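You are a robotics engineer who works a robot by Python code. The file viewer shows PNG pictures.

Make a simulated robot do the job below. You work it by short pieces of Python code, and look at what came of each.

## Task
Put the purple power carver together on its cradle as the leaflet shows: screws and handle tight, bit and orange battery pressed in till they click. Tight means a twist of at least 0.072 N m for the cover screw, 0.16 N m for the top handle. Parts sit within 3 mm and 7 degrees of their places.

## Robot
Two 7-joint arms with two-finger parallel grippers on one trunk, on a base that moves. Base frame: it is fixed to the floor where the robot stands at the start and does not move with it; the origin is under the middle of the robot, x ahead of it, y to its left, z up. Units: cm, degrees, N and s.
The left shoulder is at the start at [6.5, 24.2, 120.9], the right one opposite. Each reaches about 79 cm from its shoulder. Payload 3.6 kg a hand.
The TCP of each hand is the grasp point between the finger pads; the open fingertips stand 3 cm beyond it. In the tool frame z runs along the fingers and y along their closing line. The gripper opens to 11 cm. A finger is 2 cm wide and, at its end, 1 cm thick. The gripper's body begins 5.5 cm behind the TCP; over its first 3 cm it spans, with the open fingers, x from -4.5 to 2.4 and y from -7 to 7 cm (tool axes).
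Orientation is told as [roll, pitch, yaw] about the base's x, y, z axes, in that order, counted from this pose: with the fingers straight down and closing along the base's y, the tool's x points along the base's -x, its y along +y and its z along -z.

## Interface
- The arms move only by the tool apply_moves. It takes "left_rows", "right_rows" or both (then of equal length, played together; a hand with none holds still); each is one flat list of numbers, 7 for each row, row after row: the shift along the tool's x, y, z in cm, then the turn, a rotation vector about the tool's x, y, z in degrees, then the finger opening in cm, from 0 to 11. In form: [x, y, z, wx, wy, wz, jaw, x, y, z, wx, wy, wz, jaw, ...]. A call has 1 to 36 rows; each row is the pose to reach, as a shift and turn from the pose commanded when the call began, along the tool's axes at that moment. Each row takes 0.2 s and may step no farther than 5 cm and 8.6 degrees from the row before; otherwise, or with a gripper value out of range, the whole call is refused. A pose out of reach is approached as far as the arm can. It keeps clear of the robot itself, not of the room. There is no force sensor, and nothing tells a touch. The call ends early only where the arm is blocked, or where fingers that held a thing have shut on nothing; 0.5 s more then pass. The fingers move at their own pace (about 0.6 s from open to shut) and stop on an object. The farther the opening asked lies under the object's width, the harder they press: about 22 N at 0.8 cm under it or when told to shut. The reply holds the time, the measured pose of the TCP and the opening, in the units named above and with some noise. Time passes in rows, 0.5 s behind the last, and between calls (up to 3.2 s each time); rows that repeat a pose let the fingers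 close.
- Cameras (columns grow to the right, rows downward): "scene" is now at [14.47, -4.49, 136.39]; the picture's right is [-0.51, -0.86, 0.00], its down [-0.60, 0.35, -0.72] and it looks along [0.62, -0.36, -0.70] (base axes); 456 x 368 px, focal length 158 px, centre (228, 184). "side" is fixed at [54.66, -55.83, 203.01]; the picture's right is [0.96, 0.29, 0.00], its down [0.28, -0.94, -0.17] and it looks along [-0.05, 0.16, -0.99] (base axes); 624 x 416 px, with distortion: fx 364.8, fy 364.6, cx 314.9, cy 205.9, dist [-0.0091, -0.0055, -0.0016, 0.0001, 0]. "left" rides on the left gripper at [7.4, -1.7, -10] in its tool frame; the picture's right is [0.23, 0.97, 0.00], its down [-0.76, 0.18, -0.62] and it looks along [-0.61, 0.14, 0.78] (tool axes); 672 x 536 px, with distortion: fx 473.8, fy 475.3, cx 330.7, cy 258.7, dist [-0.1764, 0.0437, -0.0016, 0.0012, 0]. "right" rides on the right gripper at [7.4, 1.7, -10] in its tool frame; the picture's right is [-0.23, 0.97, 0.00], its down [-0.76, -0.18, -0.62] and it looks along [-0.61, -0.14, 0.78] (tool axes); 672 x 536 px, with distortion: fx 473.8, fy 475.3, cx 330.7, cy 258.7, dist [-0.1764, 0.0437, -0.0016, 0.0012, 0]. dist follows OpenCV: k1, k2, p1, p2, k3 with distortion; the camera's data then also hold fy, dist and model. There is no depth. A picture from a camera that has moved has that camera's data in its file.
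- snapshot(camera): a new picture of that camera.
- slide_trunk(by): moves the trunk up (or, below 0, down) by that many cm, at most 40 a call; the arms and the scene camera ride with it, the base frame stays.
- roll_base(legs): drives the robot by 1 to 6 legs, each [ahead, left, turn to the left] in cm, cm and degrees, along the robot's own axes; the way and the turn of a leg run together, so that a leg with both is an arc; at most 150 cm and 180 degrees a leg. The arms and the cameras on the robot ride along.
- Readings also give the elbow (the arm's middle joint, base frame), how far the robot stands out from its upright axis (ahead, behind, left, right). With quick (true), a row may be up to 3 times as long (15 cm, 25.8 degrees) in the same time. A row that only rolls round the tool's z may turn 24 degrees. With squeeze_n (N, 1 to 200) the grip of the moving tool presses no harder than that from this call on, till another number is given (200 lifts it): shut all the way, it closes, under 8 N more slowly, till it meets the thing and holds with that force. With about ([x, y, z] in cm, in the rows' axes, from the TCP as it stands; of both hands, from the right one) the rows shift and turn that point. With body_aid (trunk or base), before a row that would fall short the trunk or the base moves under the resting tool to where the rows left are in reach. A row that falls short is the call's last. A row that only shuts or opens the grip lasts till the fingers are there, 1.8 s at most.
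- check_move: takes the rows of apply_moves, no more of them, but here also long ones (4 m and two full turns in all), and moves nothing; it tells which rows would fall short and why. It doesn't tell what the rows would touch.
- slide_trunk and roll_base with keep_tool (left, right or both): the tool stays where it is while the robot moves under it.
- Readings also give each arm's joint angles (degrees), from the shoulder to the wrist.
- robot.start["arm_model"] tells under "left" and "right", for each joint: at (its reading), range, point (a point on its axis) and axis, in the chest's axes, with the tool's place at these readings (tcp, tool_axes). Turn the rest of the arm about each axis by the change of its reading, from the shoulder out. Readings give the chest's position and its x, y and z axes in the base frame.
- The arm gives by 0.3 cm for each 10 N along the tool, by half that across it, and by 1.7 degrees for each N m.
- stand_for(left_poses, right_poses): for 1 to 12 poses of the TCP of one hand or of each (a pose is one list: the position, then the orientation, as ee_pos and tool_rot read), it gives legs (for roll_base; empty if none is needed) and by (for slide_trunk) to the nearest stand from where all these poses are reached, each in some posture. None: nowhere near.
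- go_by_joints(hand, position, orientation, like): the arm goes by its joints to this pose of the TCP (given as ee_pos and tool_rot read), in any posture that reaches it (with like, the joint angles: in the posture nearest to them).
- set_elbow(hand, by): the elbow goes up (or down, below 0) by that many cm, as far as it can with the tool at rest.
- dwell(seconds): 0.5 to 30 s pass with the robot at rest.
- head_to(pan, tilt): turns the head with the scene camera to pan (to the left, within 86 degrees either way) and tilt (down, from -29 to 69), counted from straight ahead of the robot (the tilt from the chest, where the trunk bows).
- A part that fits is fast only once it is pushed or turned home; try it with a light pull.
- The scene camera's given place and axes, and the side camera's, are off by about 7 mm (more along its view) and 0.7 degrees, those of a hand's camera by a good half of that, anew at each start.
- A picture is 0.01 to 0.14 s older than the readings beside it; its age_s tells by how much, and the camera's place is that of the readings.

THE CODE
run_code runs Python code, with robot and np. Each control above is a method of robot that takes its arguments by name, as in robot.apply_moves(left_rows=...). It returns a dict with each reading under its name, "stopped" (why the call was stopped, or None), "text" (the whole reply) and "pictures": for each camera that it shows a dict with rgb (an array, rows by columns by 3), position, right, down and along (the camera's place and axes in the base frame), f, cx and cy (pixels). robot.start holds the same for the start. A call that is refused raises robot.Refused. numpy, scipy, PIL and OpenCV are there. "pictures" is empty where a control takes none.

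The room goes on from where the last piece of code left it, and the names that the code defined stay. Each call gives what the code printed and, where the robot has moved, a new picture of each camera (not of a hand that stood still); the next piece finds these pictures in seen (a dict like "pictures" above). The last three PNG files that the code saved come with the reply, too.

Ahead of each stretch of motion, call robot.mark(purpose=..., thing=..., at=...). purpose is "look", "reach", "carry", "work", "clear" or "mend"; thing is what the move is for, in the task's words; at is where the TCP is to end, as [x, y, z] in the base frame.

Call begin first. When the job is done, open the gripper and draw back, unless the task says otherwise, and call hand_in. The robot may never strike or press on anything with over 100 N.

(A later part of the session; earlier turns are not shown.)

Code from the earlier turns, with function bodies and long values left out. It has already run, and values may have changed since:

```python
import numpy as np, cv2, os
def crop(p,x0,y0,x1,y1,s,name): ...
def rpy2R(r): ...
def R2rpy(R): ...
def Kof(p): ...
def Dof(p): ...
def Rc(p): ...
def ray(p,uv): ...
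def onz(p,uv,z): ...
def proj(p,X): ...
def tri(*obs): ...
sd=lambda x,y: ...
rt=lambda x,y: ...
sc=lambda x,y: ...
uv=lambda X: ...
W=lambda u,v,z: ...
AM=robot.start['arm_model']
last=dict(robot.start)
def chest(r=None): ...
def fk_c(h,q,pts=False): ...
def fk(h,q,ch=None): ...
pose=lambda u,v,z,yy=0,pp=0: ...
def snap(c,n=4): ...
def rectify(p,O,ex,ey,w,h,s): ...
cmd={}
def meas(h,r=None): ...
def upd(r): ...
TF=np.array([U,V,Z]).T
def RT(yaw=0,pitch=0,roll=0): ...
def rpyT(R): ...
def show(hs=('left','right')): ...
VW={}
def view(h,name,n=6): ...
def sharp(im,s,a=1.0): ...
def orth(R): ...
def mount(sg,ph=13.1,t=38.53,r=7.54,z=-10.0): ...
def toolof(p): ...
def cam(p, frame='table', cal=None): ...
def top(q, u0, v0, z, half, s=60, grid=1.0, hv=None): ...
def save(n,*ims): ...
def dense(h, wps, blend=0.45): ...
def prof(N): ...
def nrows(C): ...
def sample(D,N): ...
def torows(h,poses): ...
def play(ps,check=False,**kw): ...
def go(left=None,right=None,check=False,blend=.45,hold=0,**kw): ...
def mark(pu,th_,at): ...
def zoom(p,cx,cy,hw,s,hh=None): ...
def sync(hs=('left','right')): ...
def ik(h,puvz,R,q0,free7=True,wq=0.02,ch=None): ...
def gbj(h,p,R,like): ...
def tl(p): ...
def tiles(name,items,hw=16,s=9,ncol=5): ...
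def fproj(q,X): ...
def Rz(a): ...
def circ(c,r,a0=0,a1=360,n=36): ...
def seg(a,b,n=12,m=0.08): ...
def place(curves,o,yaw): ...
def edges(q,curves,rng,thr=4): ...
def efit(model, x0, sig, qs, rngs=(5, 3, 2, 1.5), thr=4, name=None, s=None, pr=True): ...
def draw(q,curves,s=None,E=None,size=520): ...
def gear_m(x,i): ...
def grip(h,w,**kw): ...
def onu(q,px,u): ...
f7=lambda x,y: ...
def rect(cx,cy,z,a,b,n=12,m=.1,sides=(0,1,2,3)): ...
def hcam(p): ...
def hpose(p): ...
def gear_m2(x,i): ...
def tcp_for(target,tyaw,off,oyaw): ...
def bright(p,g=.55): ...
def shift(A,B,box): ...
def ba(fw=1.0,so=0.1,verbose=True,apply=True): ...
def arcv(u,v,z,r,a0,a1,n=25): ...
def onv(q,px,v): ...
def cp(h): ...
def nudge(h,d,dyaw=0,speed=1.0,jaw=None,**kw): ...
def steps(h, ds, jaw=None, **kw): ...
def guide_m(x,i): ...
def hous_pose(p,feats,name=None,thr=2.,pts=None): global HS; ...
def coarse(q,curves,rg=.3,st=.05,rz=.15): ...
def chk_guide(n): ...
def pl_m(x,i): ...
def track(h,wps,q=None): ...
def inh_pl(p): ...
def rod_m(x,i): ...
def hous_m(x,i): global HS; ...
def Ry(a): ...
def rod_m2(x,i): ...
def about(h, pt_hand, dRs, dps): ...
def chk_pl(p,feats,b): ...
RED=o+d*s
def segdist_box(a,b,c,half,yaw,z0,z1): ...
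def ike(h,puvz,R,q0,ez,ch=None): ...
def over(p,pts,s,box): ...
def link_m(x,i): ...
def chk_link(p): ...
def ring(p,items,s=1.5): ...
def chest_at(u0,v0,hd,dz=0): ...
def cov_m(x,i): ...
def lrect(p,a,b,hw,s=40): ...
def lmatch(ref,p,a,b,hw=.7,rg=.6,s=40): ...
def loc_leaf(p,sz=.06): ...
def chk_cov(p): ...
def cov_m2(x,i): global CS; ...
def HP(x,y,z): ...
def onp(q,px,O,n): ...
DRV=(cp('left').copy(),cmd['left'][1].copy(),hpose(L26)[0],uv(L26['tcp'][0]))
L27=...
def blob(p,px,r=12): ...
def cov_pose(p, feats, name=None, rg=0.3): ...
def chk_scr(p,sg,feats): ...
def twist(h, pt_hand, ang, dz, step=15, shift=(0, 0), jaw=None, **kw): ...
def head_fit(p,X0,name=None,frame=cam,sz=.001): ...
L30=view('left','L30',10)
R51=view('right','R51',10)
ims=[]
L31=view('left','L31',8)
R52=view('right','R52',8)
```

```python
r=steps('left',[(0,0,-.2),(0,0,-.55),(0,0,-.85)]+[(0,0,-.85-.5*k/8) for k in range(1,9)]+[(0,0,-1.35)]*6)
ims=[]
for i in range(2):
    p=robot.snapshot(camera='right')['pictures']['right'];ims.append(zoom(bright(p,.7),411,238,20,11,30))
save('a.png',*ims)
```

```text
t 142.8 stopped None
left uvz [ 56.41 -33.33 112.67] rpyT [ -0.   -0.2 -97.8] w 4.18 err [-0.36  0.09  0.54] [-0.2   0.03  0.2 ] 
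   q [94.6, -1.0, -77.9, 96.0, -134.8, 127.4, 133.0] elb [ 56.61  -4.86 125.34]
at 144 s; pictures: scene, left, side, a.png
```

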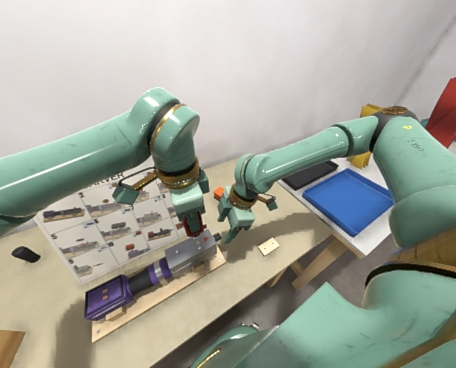

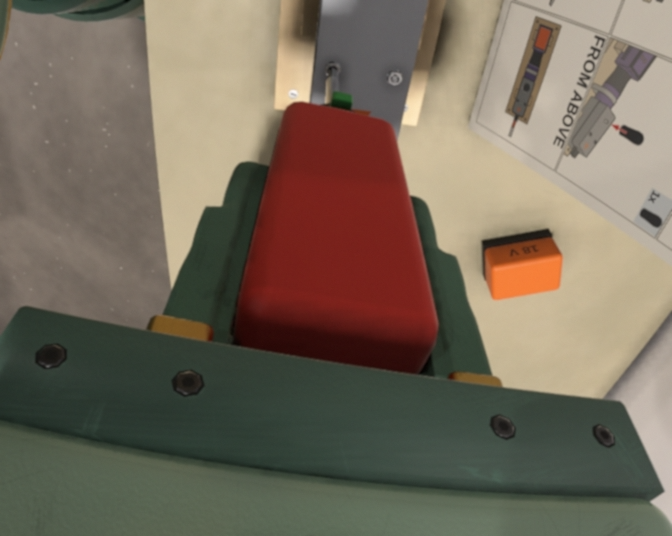

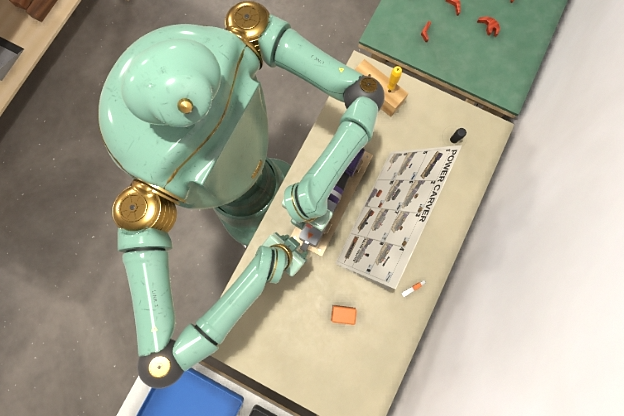

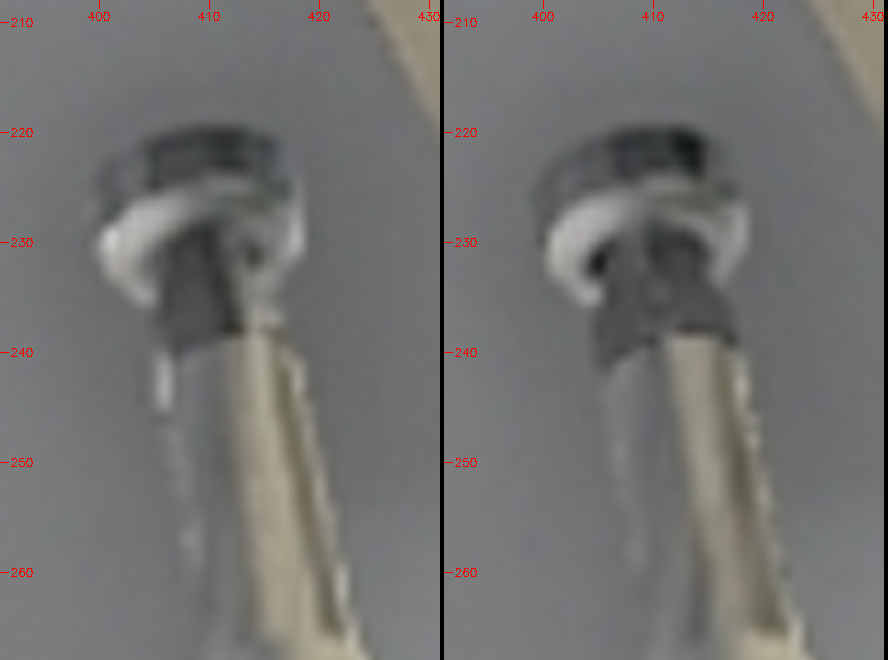

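```python
ims=[]
for i in range(2):
    p=dict(robot.snapshot(camera='left')['pictures']['left']);p['hand']='left';t,R=toolof(p);print(uv(t),rpyT(R),p['age_s'])
    p=robot.snapshot(camera='right')['pictures']['right'];ims.append(zoom(bright(p,.7),411,238,20,11,30))
save('a.png',*ims)
```

```text
[ 56.39 -33.33 112.73] [ -0.01  -0.3  -96.45] 0.093
[ 56.39 -33.33 112.73] [ -0.01  -0.3  -96.45] 0.093
at 144 s; pictures: a.png
```

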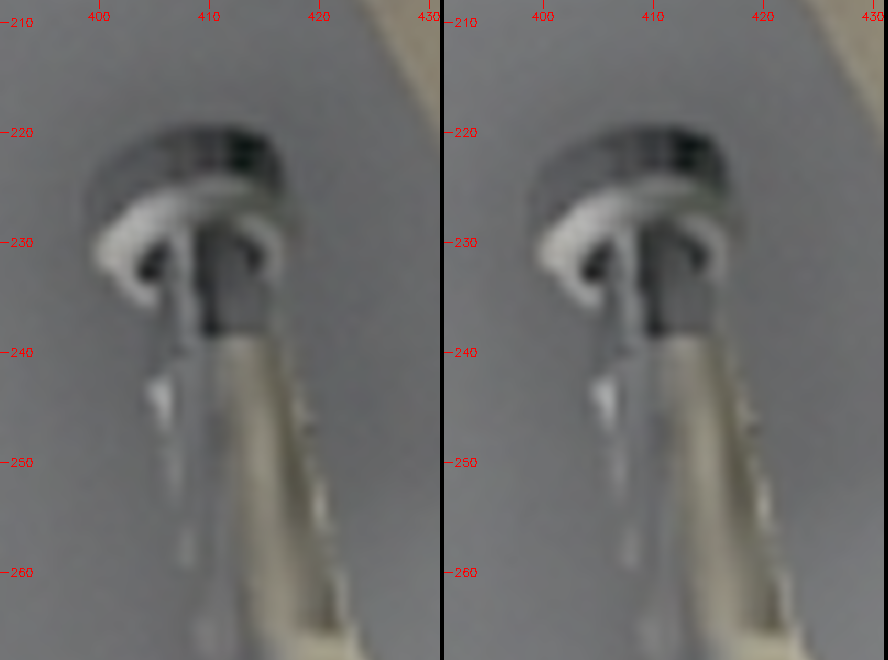

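```python
mark('carry','power driver',(51.62,20.6,102.3))
p0=cp('left');top_=DRV[0]+[0,0,9]
Lw=[(p0+[0,0,4.5],None,None,2.5),((55,-20,119),None,None),((51.7,10,117),DRV[1],None),(top_+[0,0,3],None,None,3.5),(top_,None,None,1.6)]
r=go(left=Lw,check=True)
if 'every row' in r['text']:
    r=go(left=Lw);L32=view('left','L32',8);R53=view('right','R53',8);tl(L32);tl(L27)
    save('a.png',zoom(bright(L27,.8),335,75,30,9),zoom(bright(L32,.8),335,75,30,9))
    save('b.png',zoom(bright(R53,.8),375,255,60,8,50))
```

```text
18 rows: every row is in reach
t 147.8 stopped None
left uvz [ 51.42  20.72 111.17] rpyT [   0.1   -0.2 -104.1] w 4.19 err [-0.3   0.17  0.07] [-0.22 -0.05 -0.1 ] 
   q [95.5, 96.9, -80.8, 120.8, -126.7, 121.1, 58.0] elb [ 24.07  29.41 125.99]
tool [ 51.52  20.51 111.16] [   0.04   -0.05 -103.88] vs cmd [-0.2  -0.04  0.06] [-0.06 -0.02  0.12] w 4.19
tool [ 51.6   20.61 111.17] [  -0.14   -0.05 -103.89] vs cmd [-0.12  0.06  0.07] [-0.02  0.15  0.11] w 4.18
at 148 s; pictures: scene, left, side, a.png, b.png
```

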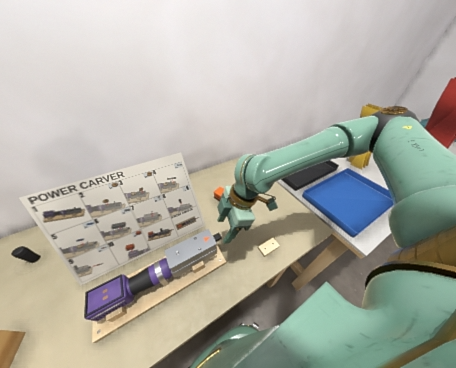

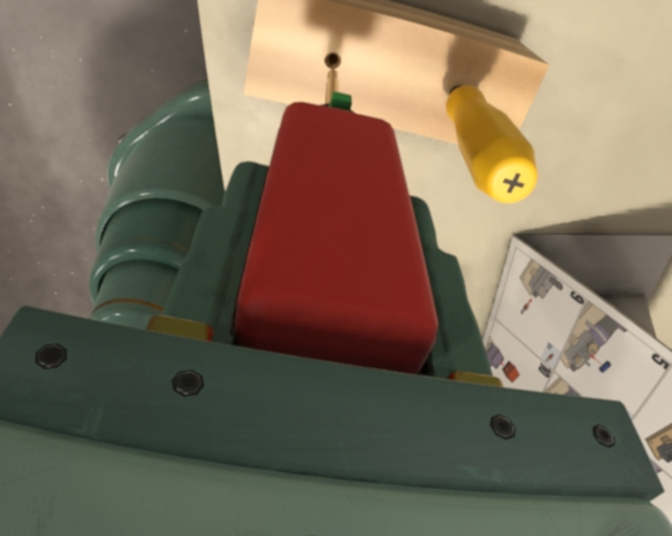

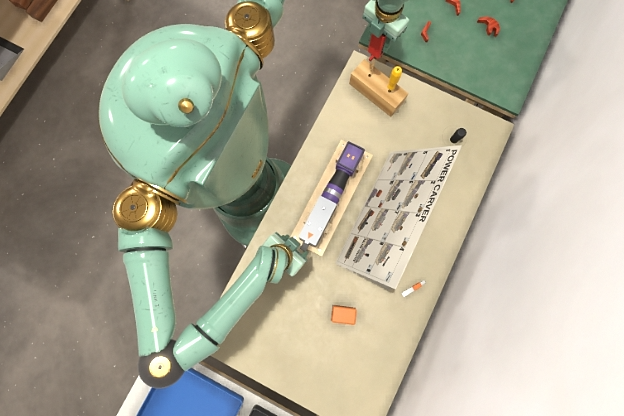

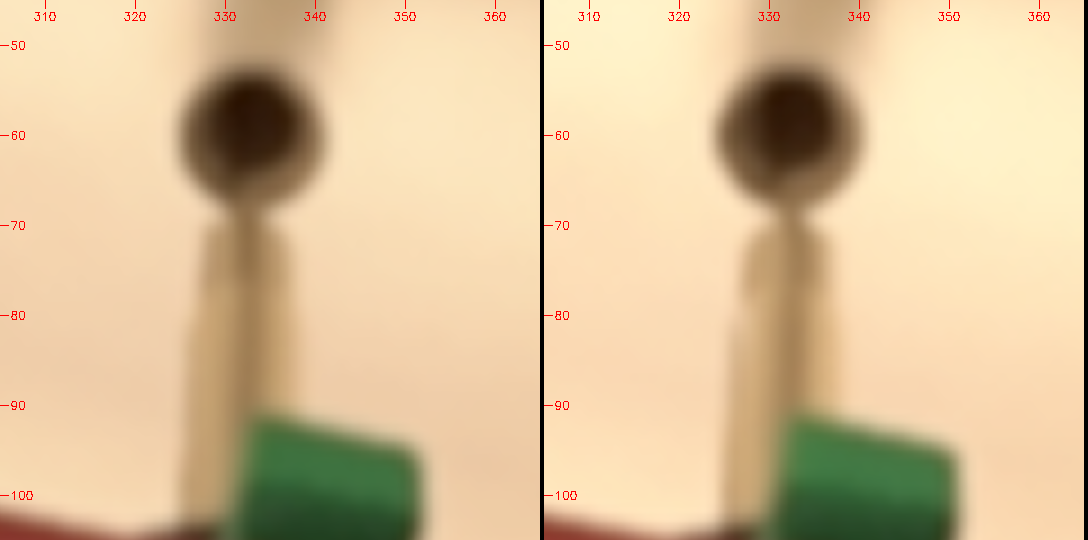

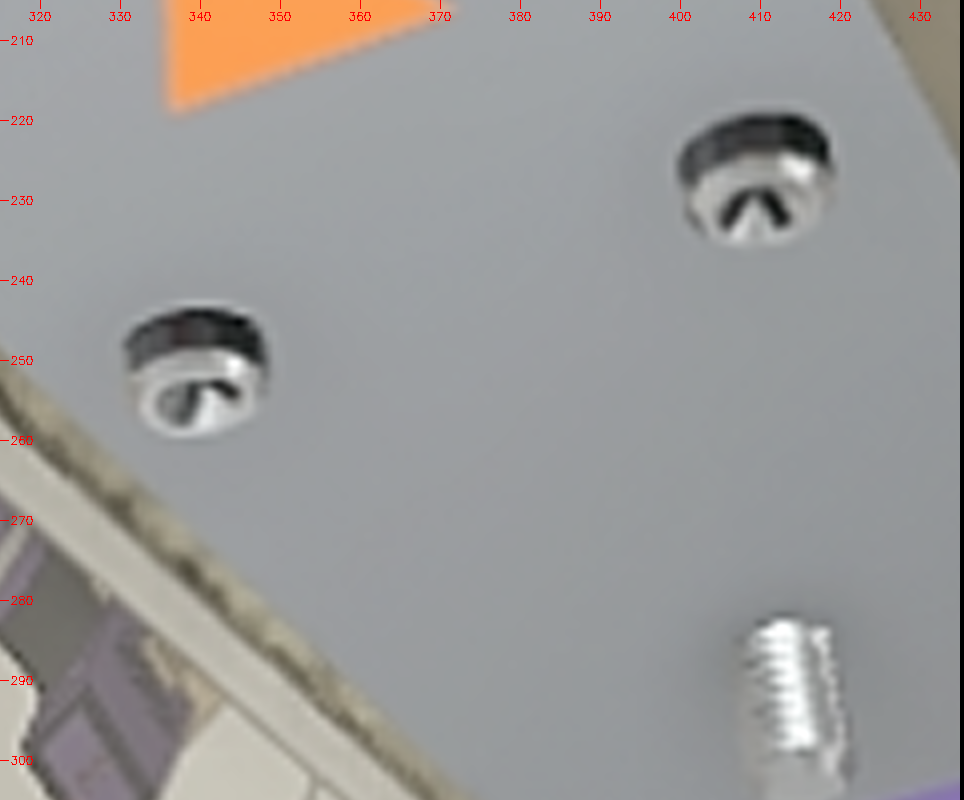

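```python
import inspect
print(cmd['left'][0] if isinstance(cmd['left'],tuple) else cmd['left']); print(DRV)
print(cp('left'), cp('right'))
```

```text
[array([ 54.62,  10.69, 111.1 ]), array([[ 0.42,  0.91, -0.  ],
       [ 0.91, -0.42,  0.  ],
       [ 0.  , -0.  , -1.  ]]), 2.5]
(array([ 51.72,  20.55, 102.1 ]), array([[ 0.42,  0.91, -0.  ],
       [ 0.91, -0.42,  0.  ],
       [ 0.  , -0.  , -1.  ]]), array([ 51.62,  20.57, 102.32]), array([ 51.66,  20.62, 102.23]))
[ 51.72  20.55 111.1 ] [ 56.1 -42.  101. ]
at 148 s; pictures: none, as the robot has not moved
```

```python
mark('carry','power driver',DRV[0])
r=steps('left',[(0,0,-d) for d in (0.6,1.6,2.6,3.6,4.8,6.0,7.1,7.9,8.5,8.8)])
p=view('left','L_put1');save('a.png',p['rgb'])
print(tl(p))
```

```text
t 150.3 stopped None
left uvz [ 51.46  20.59 102.3 ] rpyT [   0.    -0.2 -104.1] w 4.19 err [-0.26  0.04  0.  ] [-0.19  0.05 -0.1 ] 
   q [87.9, 96.8, -91.3, 120.9, -123.8, 98.6, 69.4] elb [ 24.35  29.08 125.46]
tool [ 51.55  20.54 102.42] [   0.02   -0.08 -104.03] vs cmd [-0.17 -0.01  0.12] [-0.08 -0.   -0.03] w 4.19
None
at 150 s; pictures: scene, left, side, a.png
```

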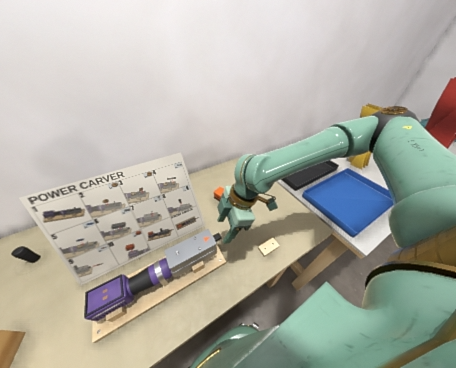

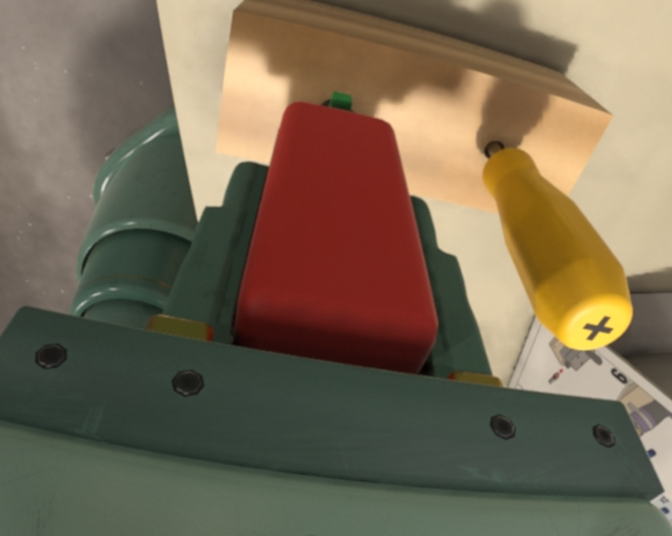

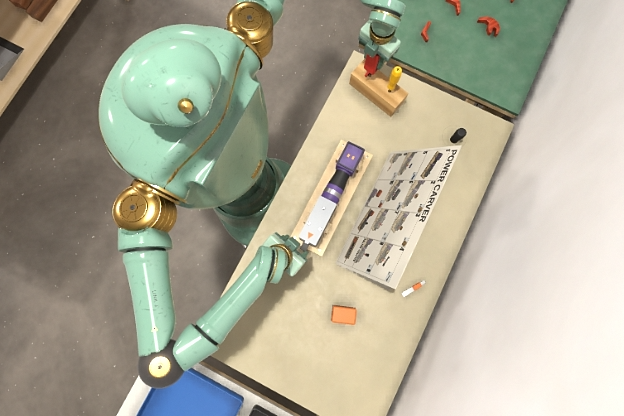

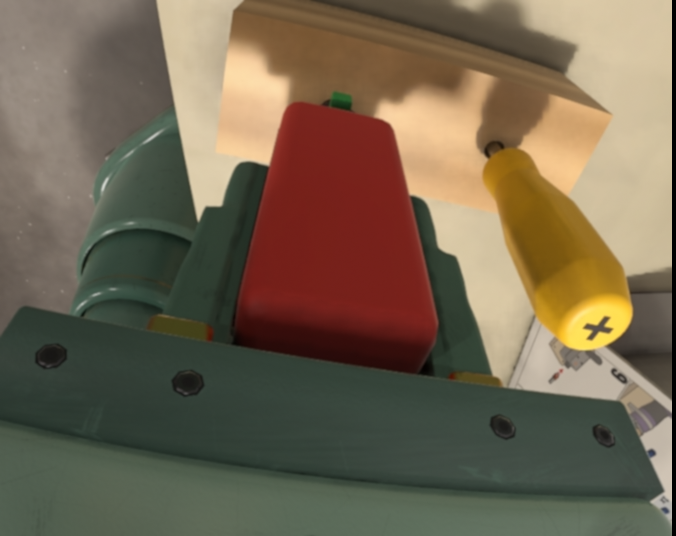

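```python
def sees(X,mg=15):
    out=[]
    for k,p in VW.items():
        if 'hand' not in p: continue
        q=cam(p);d=(np.array(X)-q['position'])@q['along']
        if d<3: continue
        c=(np.array(X)-q['position']);
        if np.linalg.norm(c)/d>1.5: continue
        x=fproj(q,X)
        if mg<x[0]<672-mg and mg<x[1]<536-mg: out.append((k,np.round(x).astype(int).tolist(),round(float(np.linalg.norm(c)),1)))
    return out
print(sees([86.86,16.44,87.5]))
print(sees([58.4,-5,93]))
print(sees([78,-52.5,88.5]))
print(sees([95,-35.3,84.5]))
```

```text
[('L1', [583, 263], 79.5), ('L0', [287, 316], 77.7), ('L2', [57, 97], 48.6), ('R41', [221, 518], 68.2), ('R48', [323, 400], 78.7), ('R49', [322, 401], 78.8), ('R50', [322, 401], 78.8), ('R51', [322, 401], 78.8), ('R52', [324, 400], 78.7), ('R53', [322, 401], 78.7)]
[('L1', [572, 48], 55.5), ('R0', [642, 247], 57.9), ('L0', [193, 128], 55.1), ('R20', [427, 503], 42.2), ('L14', [248, 478], 36.7), ('L15', [248, 490], 36.2), ('L16', [246, 491], 36.2), ('L17', [246, 505], 36.0), ('L18', [253, 373], 39.1), ('L19', [247, 399], 37.6), ('L20', [188, 215], 26.3), ('L21', [536, 227], 44.2), ('L22', [537, 227], 44.2), ('L23', [537, 227], 44.2), ('L24', [406, 343], 45.7), ('L25', [420, 439], 39.7), ('L26', [419, 438], 39.7), ('L27', [407, 353], 44.8), ('R40', [445, 503], 38.5), ('R41', [439, 458], 40.4), ('R47', [497, 494], 38.3), ('R48', [479, 357], 49.0), ('R49', [478, 358], 49.1), ('R50', [478, 358], 49.1), ('R51', [477, 358], 49.1), ('R52', [480, 356], 49.1), ('L32', [408, 352], 44.8), ('R53', [478, 358], 49.0), ('L_put1', [420, 436], 39.8)]
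[('L1', [113, 104], 62.1), ('R1', [533, 247], 57.4), ('R0', [236, 353], 66.7), ('R4', [41, 465], 32.4), ('R7', [76, 340], 40.0), ('R8', [128, 469], 41.5), ('R9', [127, 469], 41.5), ('R10', [130, 471], 41.6), ('R11', [130, 479], 41.2), ('R12', [127, 484], 41.0), ('R13', [150, 433], 42.8), ('R14', [584, 315], 21.3), ('R15', [634, 410], 18.6), ('R21', [362, 173], 31.8), ('L6', [565, 365], 35.9), ('L7', [572, 381], 35.2), ('L8', [579, 400], 34.3), ('L9', [573, 376], 34.9), ('L10', [555, 363], 43.1), ('R22', [362, 192], 29.8), ('L24', [486, 500], 92.2), ('L27', [488, 507], 91.7), ('R36', [653, 319], 37.6), ('R37', [656, 324], 37.2), ('L28', [490, 255], 50.2), ('L29', [495, 265], 48.4), ('L30', [496, 269], 47.7), ('L31', [528, 268], 49.9), ('L32', [488, 506], 91.6)]
[('L1', [240, 226], 70.7), ('R1', [632, 300], 77.4), ('R0', [360, 398], 80.9), ('R7', [303, 425], 51.5), ('R8', [395, 480], 49.0), ('R9', [395, 480], 49.1), ('R10', [397, 482], 49.2), ('R11', [400, 488], 48.9), ('R12', [399, 491], 48.7), ('R13', [403, 449], 50.7), ('R21', [405, 355], 50.7), ('R22', [406, 373], 49.3), ('R23', [363, 333], 29.4), ('R24', [331, 438], 25.5), ('R25', [332, 436], 25.6), ('L24', [607, 423], 86.4), ('L25', [633, 482], 82.3), ('L26', [633, 482], 82.3), ('L27', [610, 430], 85.8), ('L32', [610, 429], 85.8), ('L_put1', [633, 479], 82.4)]
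at 150 s; pictures: none, as the robot has not moved
```

```python
sc=view('scene','S_h',8);sd=view('side','D_h',8)
save('a.png',zoom(bright(VW['L2']),57,97,50,5),zoom(bright(VW['L1']),583,263,31,8),zoom(bright(VW['R53']),322,401,31,8))
save('b.png',zoom(bright(sc),28,254,25,10),zoom(bright(sd),459,135,25,10))
print(sees([73,-12,91]),sees([77,-32,97]))
import os;print([f for f in os.listdir('.') if f.endswith('.png')])
```

```text
[('L1', [455, 147], 57.6), ('R0', [544, 330], 64.7), ('L0', [119, 201], 65.6), ('R7', [636, 326], 37.1), ('R16', [216, 502], 37.9), ('R17', [217, 506], 37.3), ('R18', [215, 508], 37.6), ('R19', [215, 515], 37.3), ('R20', [229, 461], 40.0), ('L14', [41, 361], 34.2), ('L15', [36, 370], 33.5), ('L16', [33, 373], 33.6), ('L17', [29, 386], 33.1), ('L18', [74, 257], 37.9), ('L19', [57, 279], 36.2), ('L24', [529, 369], 56.0), ('L25', [558, 452], 50.8), ('L26', [558, 451], 50.9), ('L27', [532, 378], 55.3), ('R40', [227, 457], 35.9), ('R41', [238, 413], 38.1), ('R47', [276, 476], 38.0), ('R48', [314, 353], 47.5), ('R49', [313, 354], 47.5), ('R50', [313, 354], 47.5), ('R51', [313, 354], 47.6), ('R52', [316, 353], 47.5), ('L32', [532, 377], 55.2), ('R53', [313, 354], 47.5), ('L_put1', [558, 449], 50.9)] [('L1', [274, 162], 50.4), ('R0', [392, 397], 59.2), ('R7', [347, 446], 29.7), ('R13', [396, 491], 28.8), ('R21', [617, 362], 37.6), ('R22', [628, 391], 36.4), ('L24', [527, 497], 70.9), ('L27', [529, 506], 70.3), ('R48', [118, 365], 33.1), ('L28', [598, 85], 34.7), ('R49', [117, 367], 33.2), ('L29', [613, 91], 32.8), ('R50', [117, 367], 33.2), ('L30', [619, 94], 32.1), ('R51', [117, 367], 33.2), ('R52', [120, 366], 33.0), ('L32', [530, 505], 70.3), ('R53', [116, 366], 33.1)]
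['a.png', 'c.png', 'b.png']
at 150 s; pictures: a.png, b.png
```

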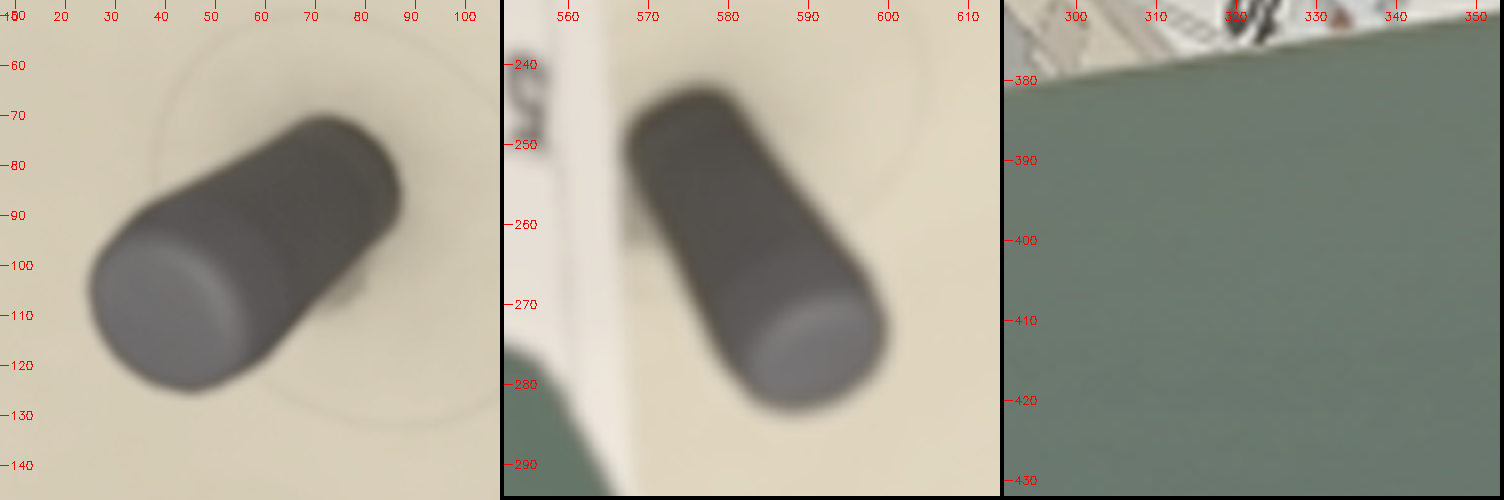

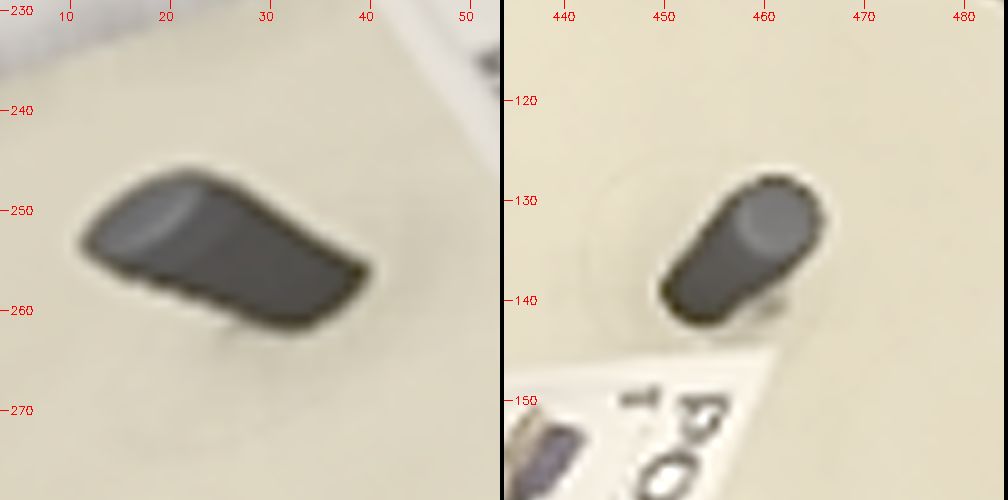

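```python
a=np.array([69.03,2.0,84.42]);up=np.array([15,0,25.6]);up=up/np.linalg.norm(up)
def leaf(q,s=36): return rectify(q,a+up*29.7,np.array([0,-1.,0]),-up,42,29.7,s)
save('a.png',leaf(cam(VW['R7'])))
save('b.png',leaf(cam(VW['L1'])))
save('c.png',leaf(cam(VW['L18'])))
```

```text
at 150 s; pictures: a.png, b.png, c.png
```

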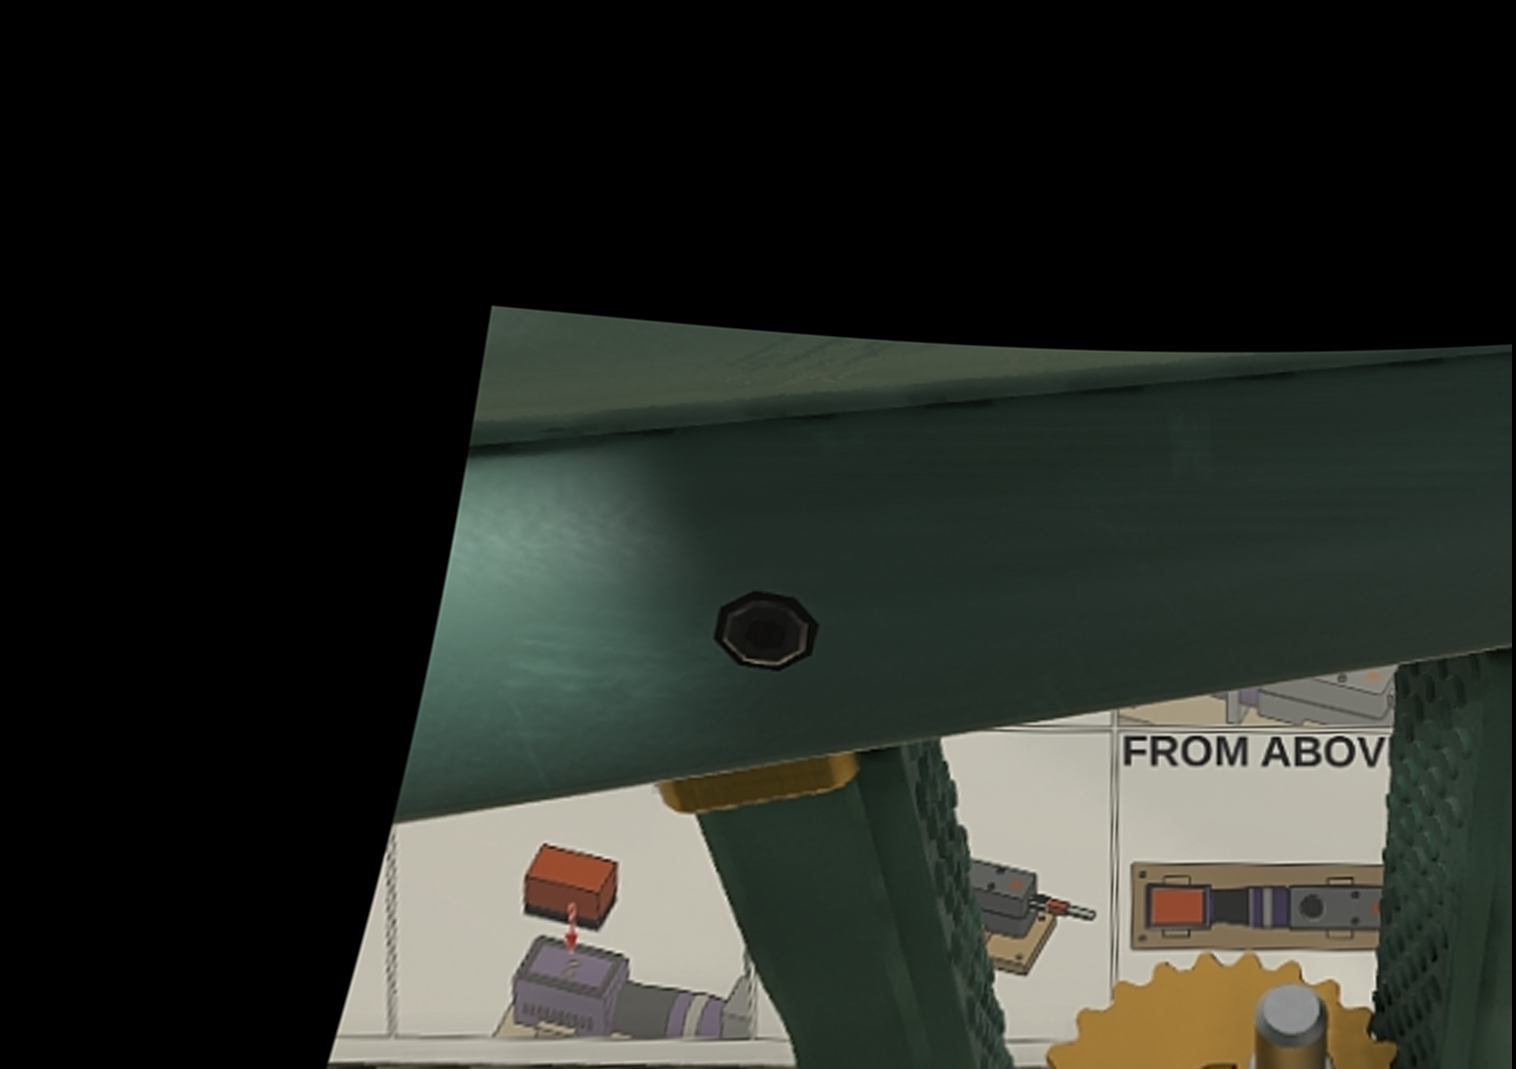

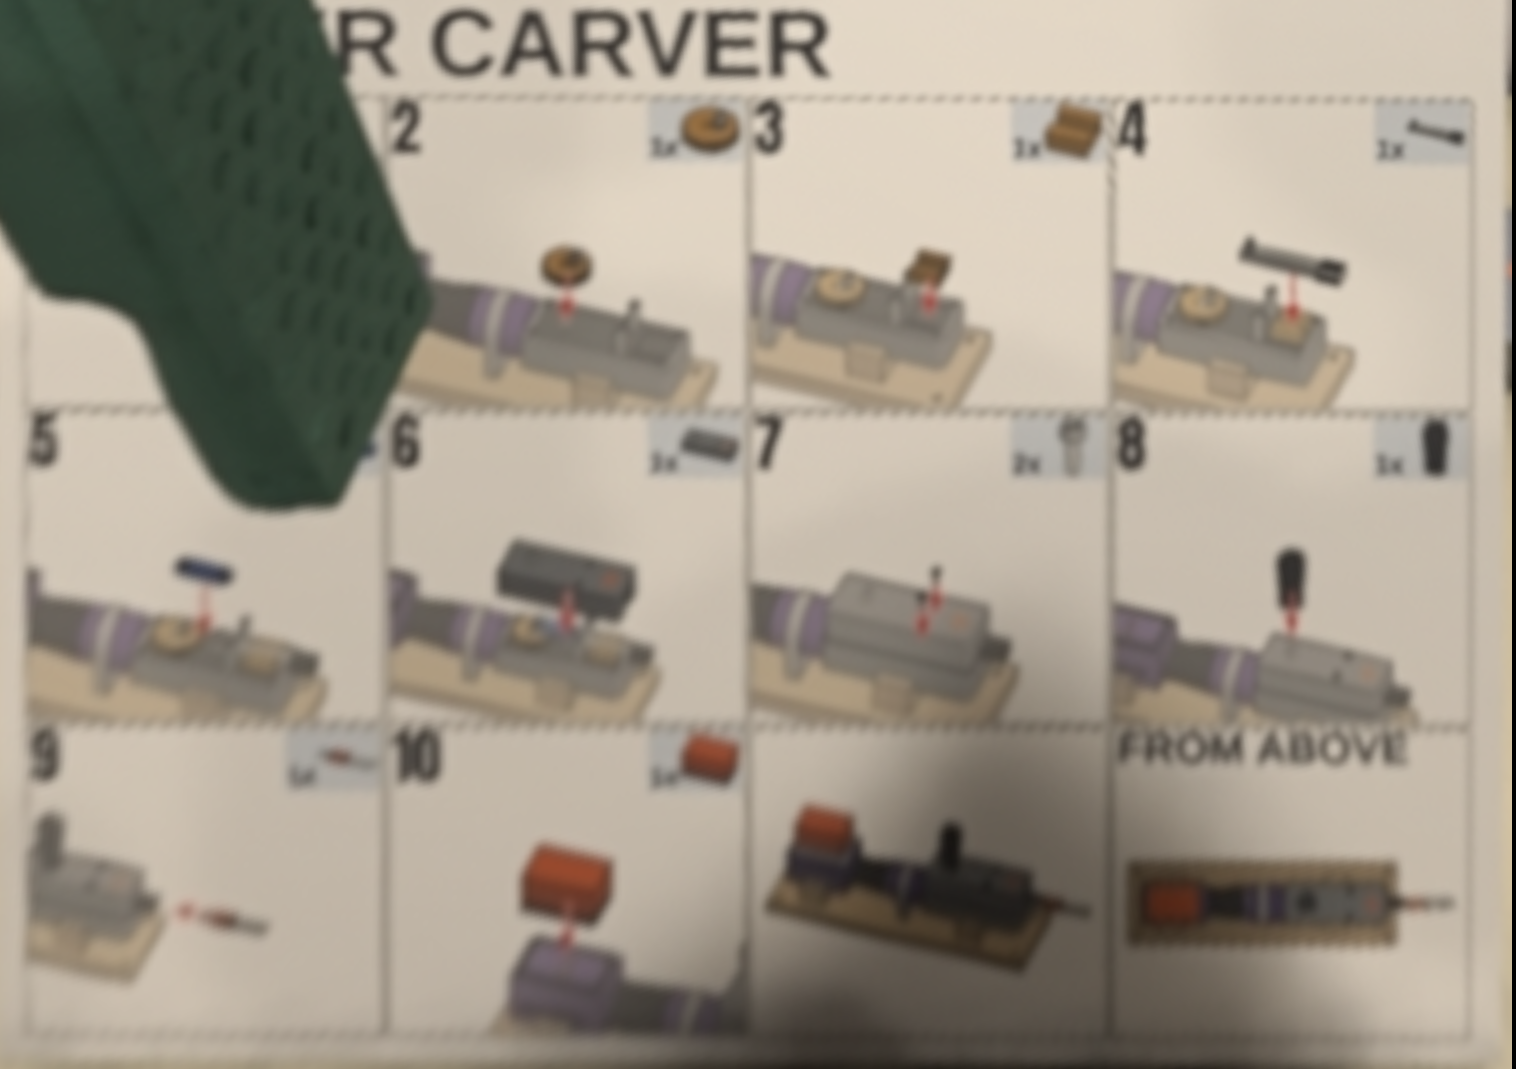

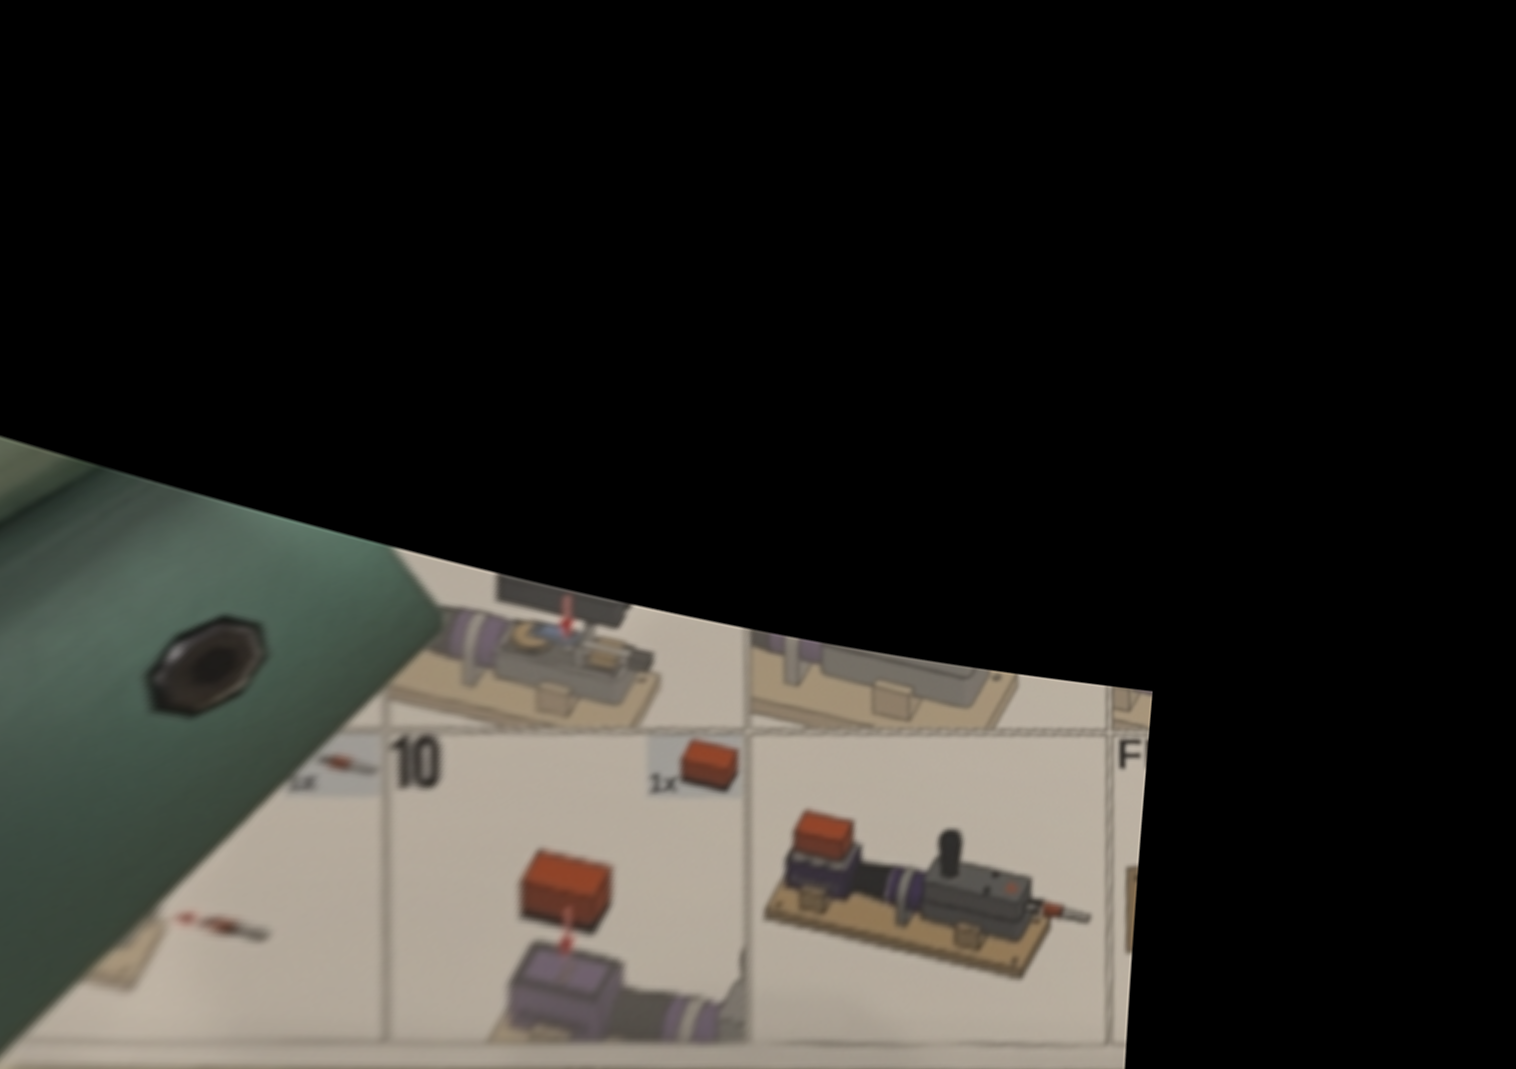

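```python
ql=np.array(last['left_joint angles']);qr=np.array(last['right_joint angles'])
print(np.round(np.array(AM['left']['range'])).tolist(), np.round(np.array(AM['right']['range'])).tolist())
print(fk('left',ql)[2]@TF)
for hd in(-15,-20,-25,-30,-35):
  for dz in(0,-4,-7):
    ch=chest_at(20.3,-26.2,hd,dz)
    q,e,el=ik('left',(86.86,16.44,89.6),RT(256),ql,ch=ch);J=fk('left',q,ch)[2]@TF
    q2,e2,el2=ik('left',(58.33,-27.28,101),RT(285),q,ch=ch)
    q3,e3,el3=ik('right',(56.1,-42,101),RT(75,-20),qr,ch=ch)
    print(hd,dz,'sh',np.round(J[1],1),'d',round(np.linalg.norm(J[5]-J[1]),1),'H',np.round(q).tolist(),round(e,2),np.round(el),'| S',np.round(q2).tolist(),round(e2,2),np.round(el2),'| R',round(e3,2))
```

```text
[[-66.0, 170.0], [-23.0, 147.0], [-147.0, 147.0], [2.0, 144.0], [-164.0, 164.0], [-164.0, 164.0], [-172.0, 172.0]] [[-66.0, 170.0], [-23.0, 147.0], [-147.0, 147.0], [2.0, 144.0], [-164.0, 164.0], [-164.0, 164.0], [-172.0, 172.0]]
[[ 25.43  -8.73 125.44]
 [ 25.34  -1.92 125.44]
 [ 24.12   7.36 125.58]
 [ 24.11  29.4  125.47]
 [ 33.62  28.43 124.03]
 [ 51.4   20.66 121.34]
 [ 51.4   20.65 115.83]]
-15 0 sh [ 31.8  -4.3 125.4] d 60.3 H [76.0, 40.0, -89.0, 13.0, -107.0, 86.0, 37.0] 0.75 [ 60.   7. 117.] | S [87.0, 31.0, -91.0, 119.0, -133.0, 108.0, 174.0] 0.01 [ 62.   1. 121.] | R 0.0
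-15 -4 sh [ 32.8  -4.5 121.4] d 59.3 H [82.0, 51.0, -90.0, 32.0, -112.0, 90.0, 45.0] 0.05 [ 59.  11. 116.] | S [94.0, 31.0, -89.0, 122.0, -129.0, 110.0, 176.0] 0.01 [ 64.   1. 120.] | R 0.0
-15 -7 sh [ 33.6  -4.7 118.3] d 58.1 H [87.0, 56.0, -90.0, 42.0, -115.0, 94.0, 48.0] 0.03 [ 59.  14. 114.] | S [99.0, 31.0, -87.0, 124.0, -125.0, 113.0, 176.0] 0.01 [ 64.   1. 119.] | R 0.0
-20 0 sh [ 33.7  -5.4 125.4] d 59.8 H [74.0, 53.0, -90.0, 26.0, -104.0, 84.0, 43.0] 0.07 [ 60.   9. 118.] | S [86.0, 37.0, -91.0, 124.0, -134.0, 107.0, 178.0] 0.01 [ 64.   1. 121.] | R 0.0
-20 -4 sh [ 34.7  -5.7 121.4] d 58.1 H [81.0, 62.0, -91.0, 42.0, -109.0, 88.0, 50.0] 0.03 [ 59.  13. 116.] | S [94.0, 37.0, -89.0, 127.0, -128.0, 110.0, 179.0] 0.01 [ 65.   1. 120.] | R 0.0
-20 -7 sh [ 35.4  -6.  118.3] d 57.0 H [86.0, 67.0, -90.0, 49.0, -113.0, 92.0, 51.0] 0.02 [ 59.  15. 115.] | S [99.0, 38.0, -87.0, 129.0, -125.0, 113.0, 179.0] 0.01 [ 66.   1. 119.] | R 0.0
-25 0 sh [ 35.4  -6.6 125.4] d 58.8 H [72.0, 64.0, -93.0, 37.0, -99.0, 80.0, 49.0] 0.04 [ 60.  11. 119.] | S [86.0, 44.0, -92.0, 129.0, -134.0, 107.0, 182.0] 0.01 [ 66.   1. 122.] | R 0.01
-25 -4 sh [ 36.4  -7.  121.4] d 57.1 H [79.0, 72.0, -93.0, 49.0, -105.0, 85.0, 52.0] 0.02 [ 59.  14. 117.] | S [94.0, 44.0, -90.0, 132.0, -128.0, 110.0, 182.0] 0.01 [ 67.   0. 120.] | R 0.01
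-25 -7 sh [ 37.1  -7.4 118.3] d 56.0 H [84.0, 76.0, -92.0, 55.0, -110.0, 90.0, 53.0] 0.02 [ 59.  15. 116.] | S [100.0, 44.0, -87.0, 133.0, -124.0, 113.0, 182.0] 0.01 [ 68.   0. 119.] | R 0.0
-30 0 sh [ 37.1  -8.  125.4] d 57.9 H [70.0, 74.0, -96.0, 43.0, -93.0, 76.0, 51.0] 0.03 [ 61.  12. 120.] | S [87.0, 50.0, -93.0, 133.0, -134.0, 105.0, 185.0] 0.01 [ 67.   0. 122.] | R 0.01
-30 -4 sh [ 38.   -8.5 121.4] d 56.3 H [78.0, 80.0, -96.0, 53.0, -101.0, 81.0, 53.0] 0.02 [ 60.  14. 118.] | S [95.0, 51.0, -90.0, 137.0, -128.0, 109.0, 186.0] 0.01 [ 68.  -0. 120.] | R 0.01
-30 -7 sh [ 38.7  -8.9 118.3] d 55.3 H [83.0, 84.0, -94.0, 58.0, -106.0, 87.0, 53.0] 0.01 [ 59.  15. 117.] | S [100.0, 51.0, -87.0, 138.0, -123.0, 112.0, 185.0] 0.01 [ 69.  -0. 119.] | R 0.01
-35 0 sh [ 38.6  -9.5 125.4] d 57.3 H [69.0, 81.0, -101.0, 47.0, -86.0, 72.0, 51.0] 0.02 [ 61.  12. 122.] | S [88.0, 57.0, -94.0, 138.0, -133.0, 104.0, 189.0] 0.01 [ 68.  -0. 123.] | R 0.01
-35 -4 sh [ 39.5 -10.1 121.4] d 55.8 H [78.0, 88.0, -100.0, 56.0, -95.0, 78.0, 53.0] 0.02 [ 60.  13. 120.] | S [96.0, 58.0, -92.0, 141.0, -127.0, 108.0, 189.0] 0.01 [ 69.  -0. 121.] | R 0.01
-35 -7 sh [ 40.1 -10.6 118.3] d 54.8 H [83.0, 92.0, -97.0, 60.0, -102.0, 84.0, 53.0] 0.01 [ 59.  14. 117.] | S [101.0, 59.0, -88.0, 143.0, -122.0, 111.0, 188.0] 0.01 [ 70.  -1. 119.] | R 0.01
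at 150 s; pictures: none, as the robot has not moved
```

```python
mark('clear','power driver',(51.72,20.55,113))
r=steps('left',[(0,0,0,0,6.5),(0,0,1.0),(0,0,4.0),(0,0,8.2),(0,0,10.7)])
p=view('left','L_put2');tl(p)
sd=view('side','D_put');save('a.png',zoom(sd,382,85,45,8))
```

```text
t 152.1 stopped None
left uvz [ 51.3   20.38 112.89] rpyT [   0.1   -0.2 -104.1] w 6.48 err [-0.42 -0.17 -0.11] [-0.22 -0.05 -0.1 ] 
   q [91.8, 96.6, -73.9, 120.6, -127.2, 125.4, 55.8] elb [ 23.98  29.14 126.44]
tool [ 51.32  20.58 112.91] [   0.12   -0.11 -103.97] vs cmd [-0.4   0.03 -0.09] [-0.13 -0.09  0.03] w 6.48
at 152 s; pictures: scene, left, side, a.png
```

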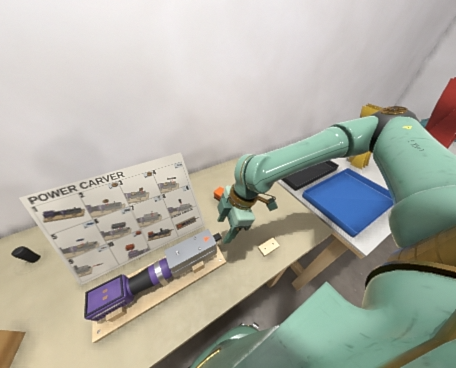

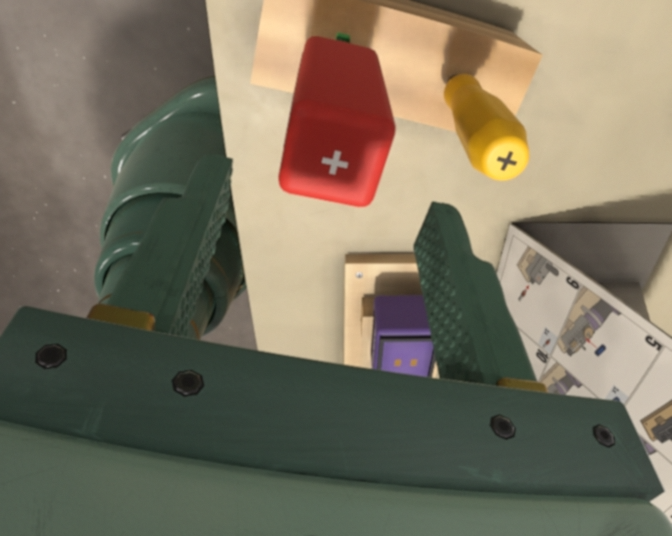

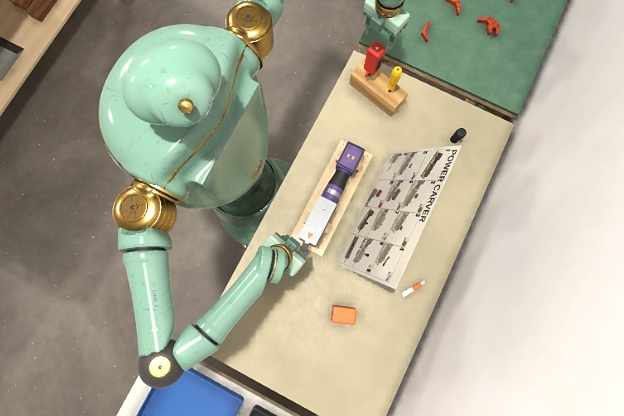

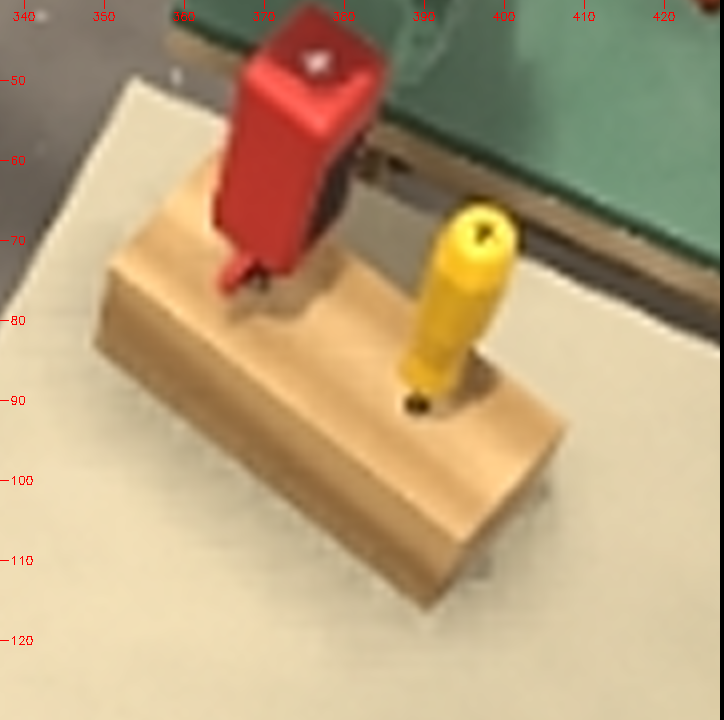

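```python
mark('reach','top handle',(86.86,16.44,89.6))
r=upd(robot.roll_base(legs=[[0,0,-27]],keep_tool='both'));print(r['text']);sync();show()
print(uv(np.r_[last['robot x, y, heading'][:2],0]),last['robot x, y, heading'][2]+10.6)
wp=[((72,18.5,112),RT(262),6.5),((86.9,16.5,106),RT(268),6.5),((86.9,16.5,97),RT(268),6.5)]
go(left=wp+[((86.9,16.5,89.6),None,None)],check=True)
for q,e,J in track('left',wp+[((86.9,16.5,89.6),None,None)]): print(np.round(q),round(e,2),np.round(J[3]),np.round(J[5]),round(segdist_box(J[3],J[5],RED,1.95,-14,93,RED[2]),1),round(segdist_box(J[1],J[3],RED,1.95,-14,93,RED[2]),1))
```

```text
t: 156.4
left_ee_pos: [54.52, 10.32, 112.87]
left_tool_rot: [0.1, -0.1, -115.0]
left_width: 6.48
left_joint angles: [96.1, 145.7, -76.6, 126.8, -126.8, 126.5, 39.2]
left_elbow: [26.9, 17.09, 125.93]
right_ee_pos: [47.18, -51.9, 101.17]
right_tool_rot: [0.3, -20.2, 64.0]
right_width: 5.97
right_joint angles: [95.2, 21.3, -101.6, 107.0, 111.9, -70.0, 2.1]
right_elbow: [23.54, -77.18, 124.65]
trunk travel left (down, up): [-37.0, 39.3]
robot x, y, heading: [15.18, -29.2, -37.2]
stands out: [45.6, 29.3, 65.2, 38.8]
chest position: [17.92, -31.66, 125.68]
chest axes: [[0.793, -0.6022, -0.0923], [0.6047, 0.7964, -0.0002], [0.0736, -0.0557, 0.9957]]
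head pan, tilt: [-30.6, 44.2]
t 156.4 stopped None
left uvz [ 51.69  20.17 112.87] rpyT [   0.1   -0.1 -104.4] w 6.48 err [ 0.06 -0.14 -0.01] [0.02 0.05 0.1 ] 
   q [96.1, 145.7, -76.6, 126.8, -126.8, 126.5, 39.2] elb [ 23.3   21.75 125.93]
right uvz [ 55.92 -42.34 101.17] rpyT [  0.3 -20.2  74.6] w 5.97 err [-0.03 -0.03 -0.13] [0.18 0.02 0.09] 
   q [95.2, 21.3, -101.6, 107.0, 111.9, -70.0, 2.1] elb [ 37.34 -71.53 124.65]
[ 20.29 -25.91   0.  ] -26.6
14 rows: every row is in reach
[  95.  139.  -77.  123. -127.  125.   44.] 0.0 [ 27.  23. 126.] [ 55.  20. 132.] 23.5 28.0
[  94.  125.  -78.  113. -128.  123.   52.] 0.0 [ 34.  24. 127.] [ 63.  19. 131.] 22.2 24.5
[  92.  107.  -79.   96. -130.  121.   56.] 0.0 [ 44.  23. 126.] [ 72.  18. 130.] 20.4 20.6
[  90.   89.  -81.   73. -128.  114.   58.] 0.0 [ 53.  19. 126.] [ 82.  17. 127.] 19.0 19.0
[  82.   76.  -85.   53. -118.   99.   60.] 0.01 [ 58.  15. 123.] [ 87.  16. 120.] 17.9 17.9
[  73.   71.  -88.   45. -106.   85.   62.] 0.0 [ 59.  13. 121.] [ 87.  16. 112.] 16.3 16.3
[  69.   67.  -88.   39. -101.   80.   61.] 0.0 [ 60.  12. 119.] [ 87.  16. 109.] 15.7 15.7
at 156 s; pictures: scene, left, side
```

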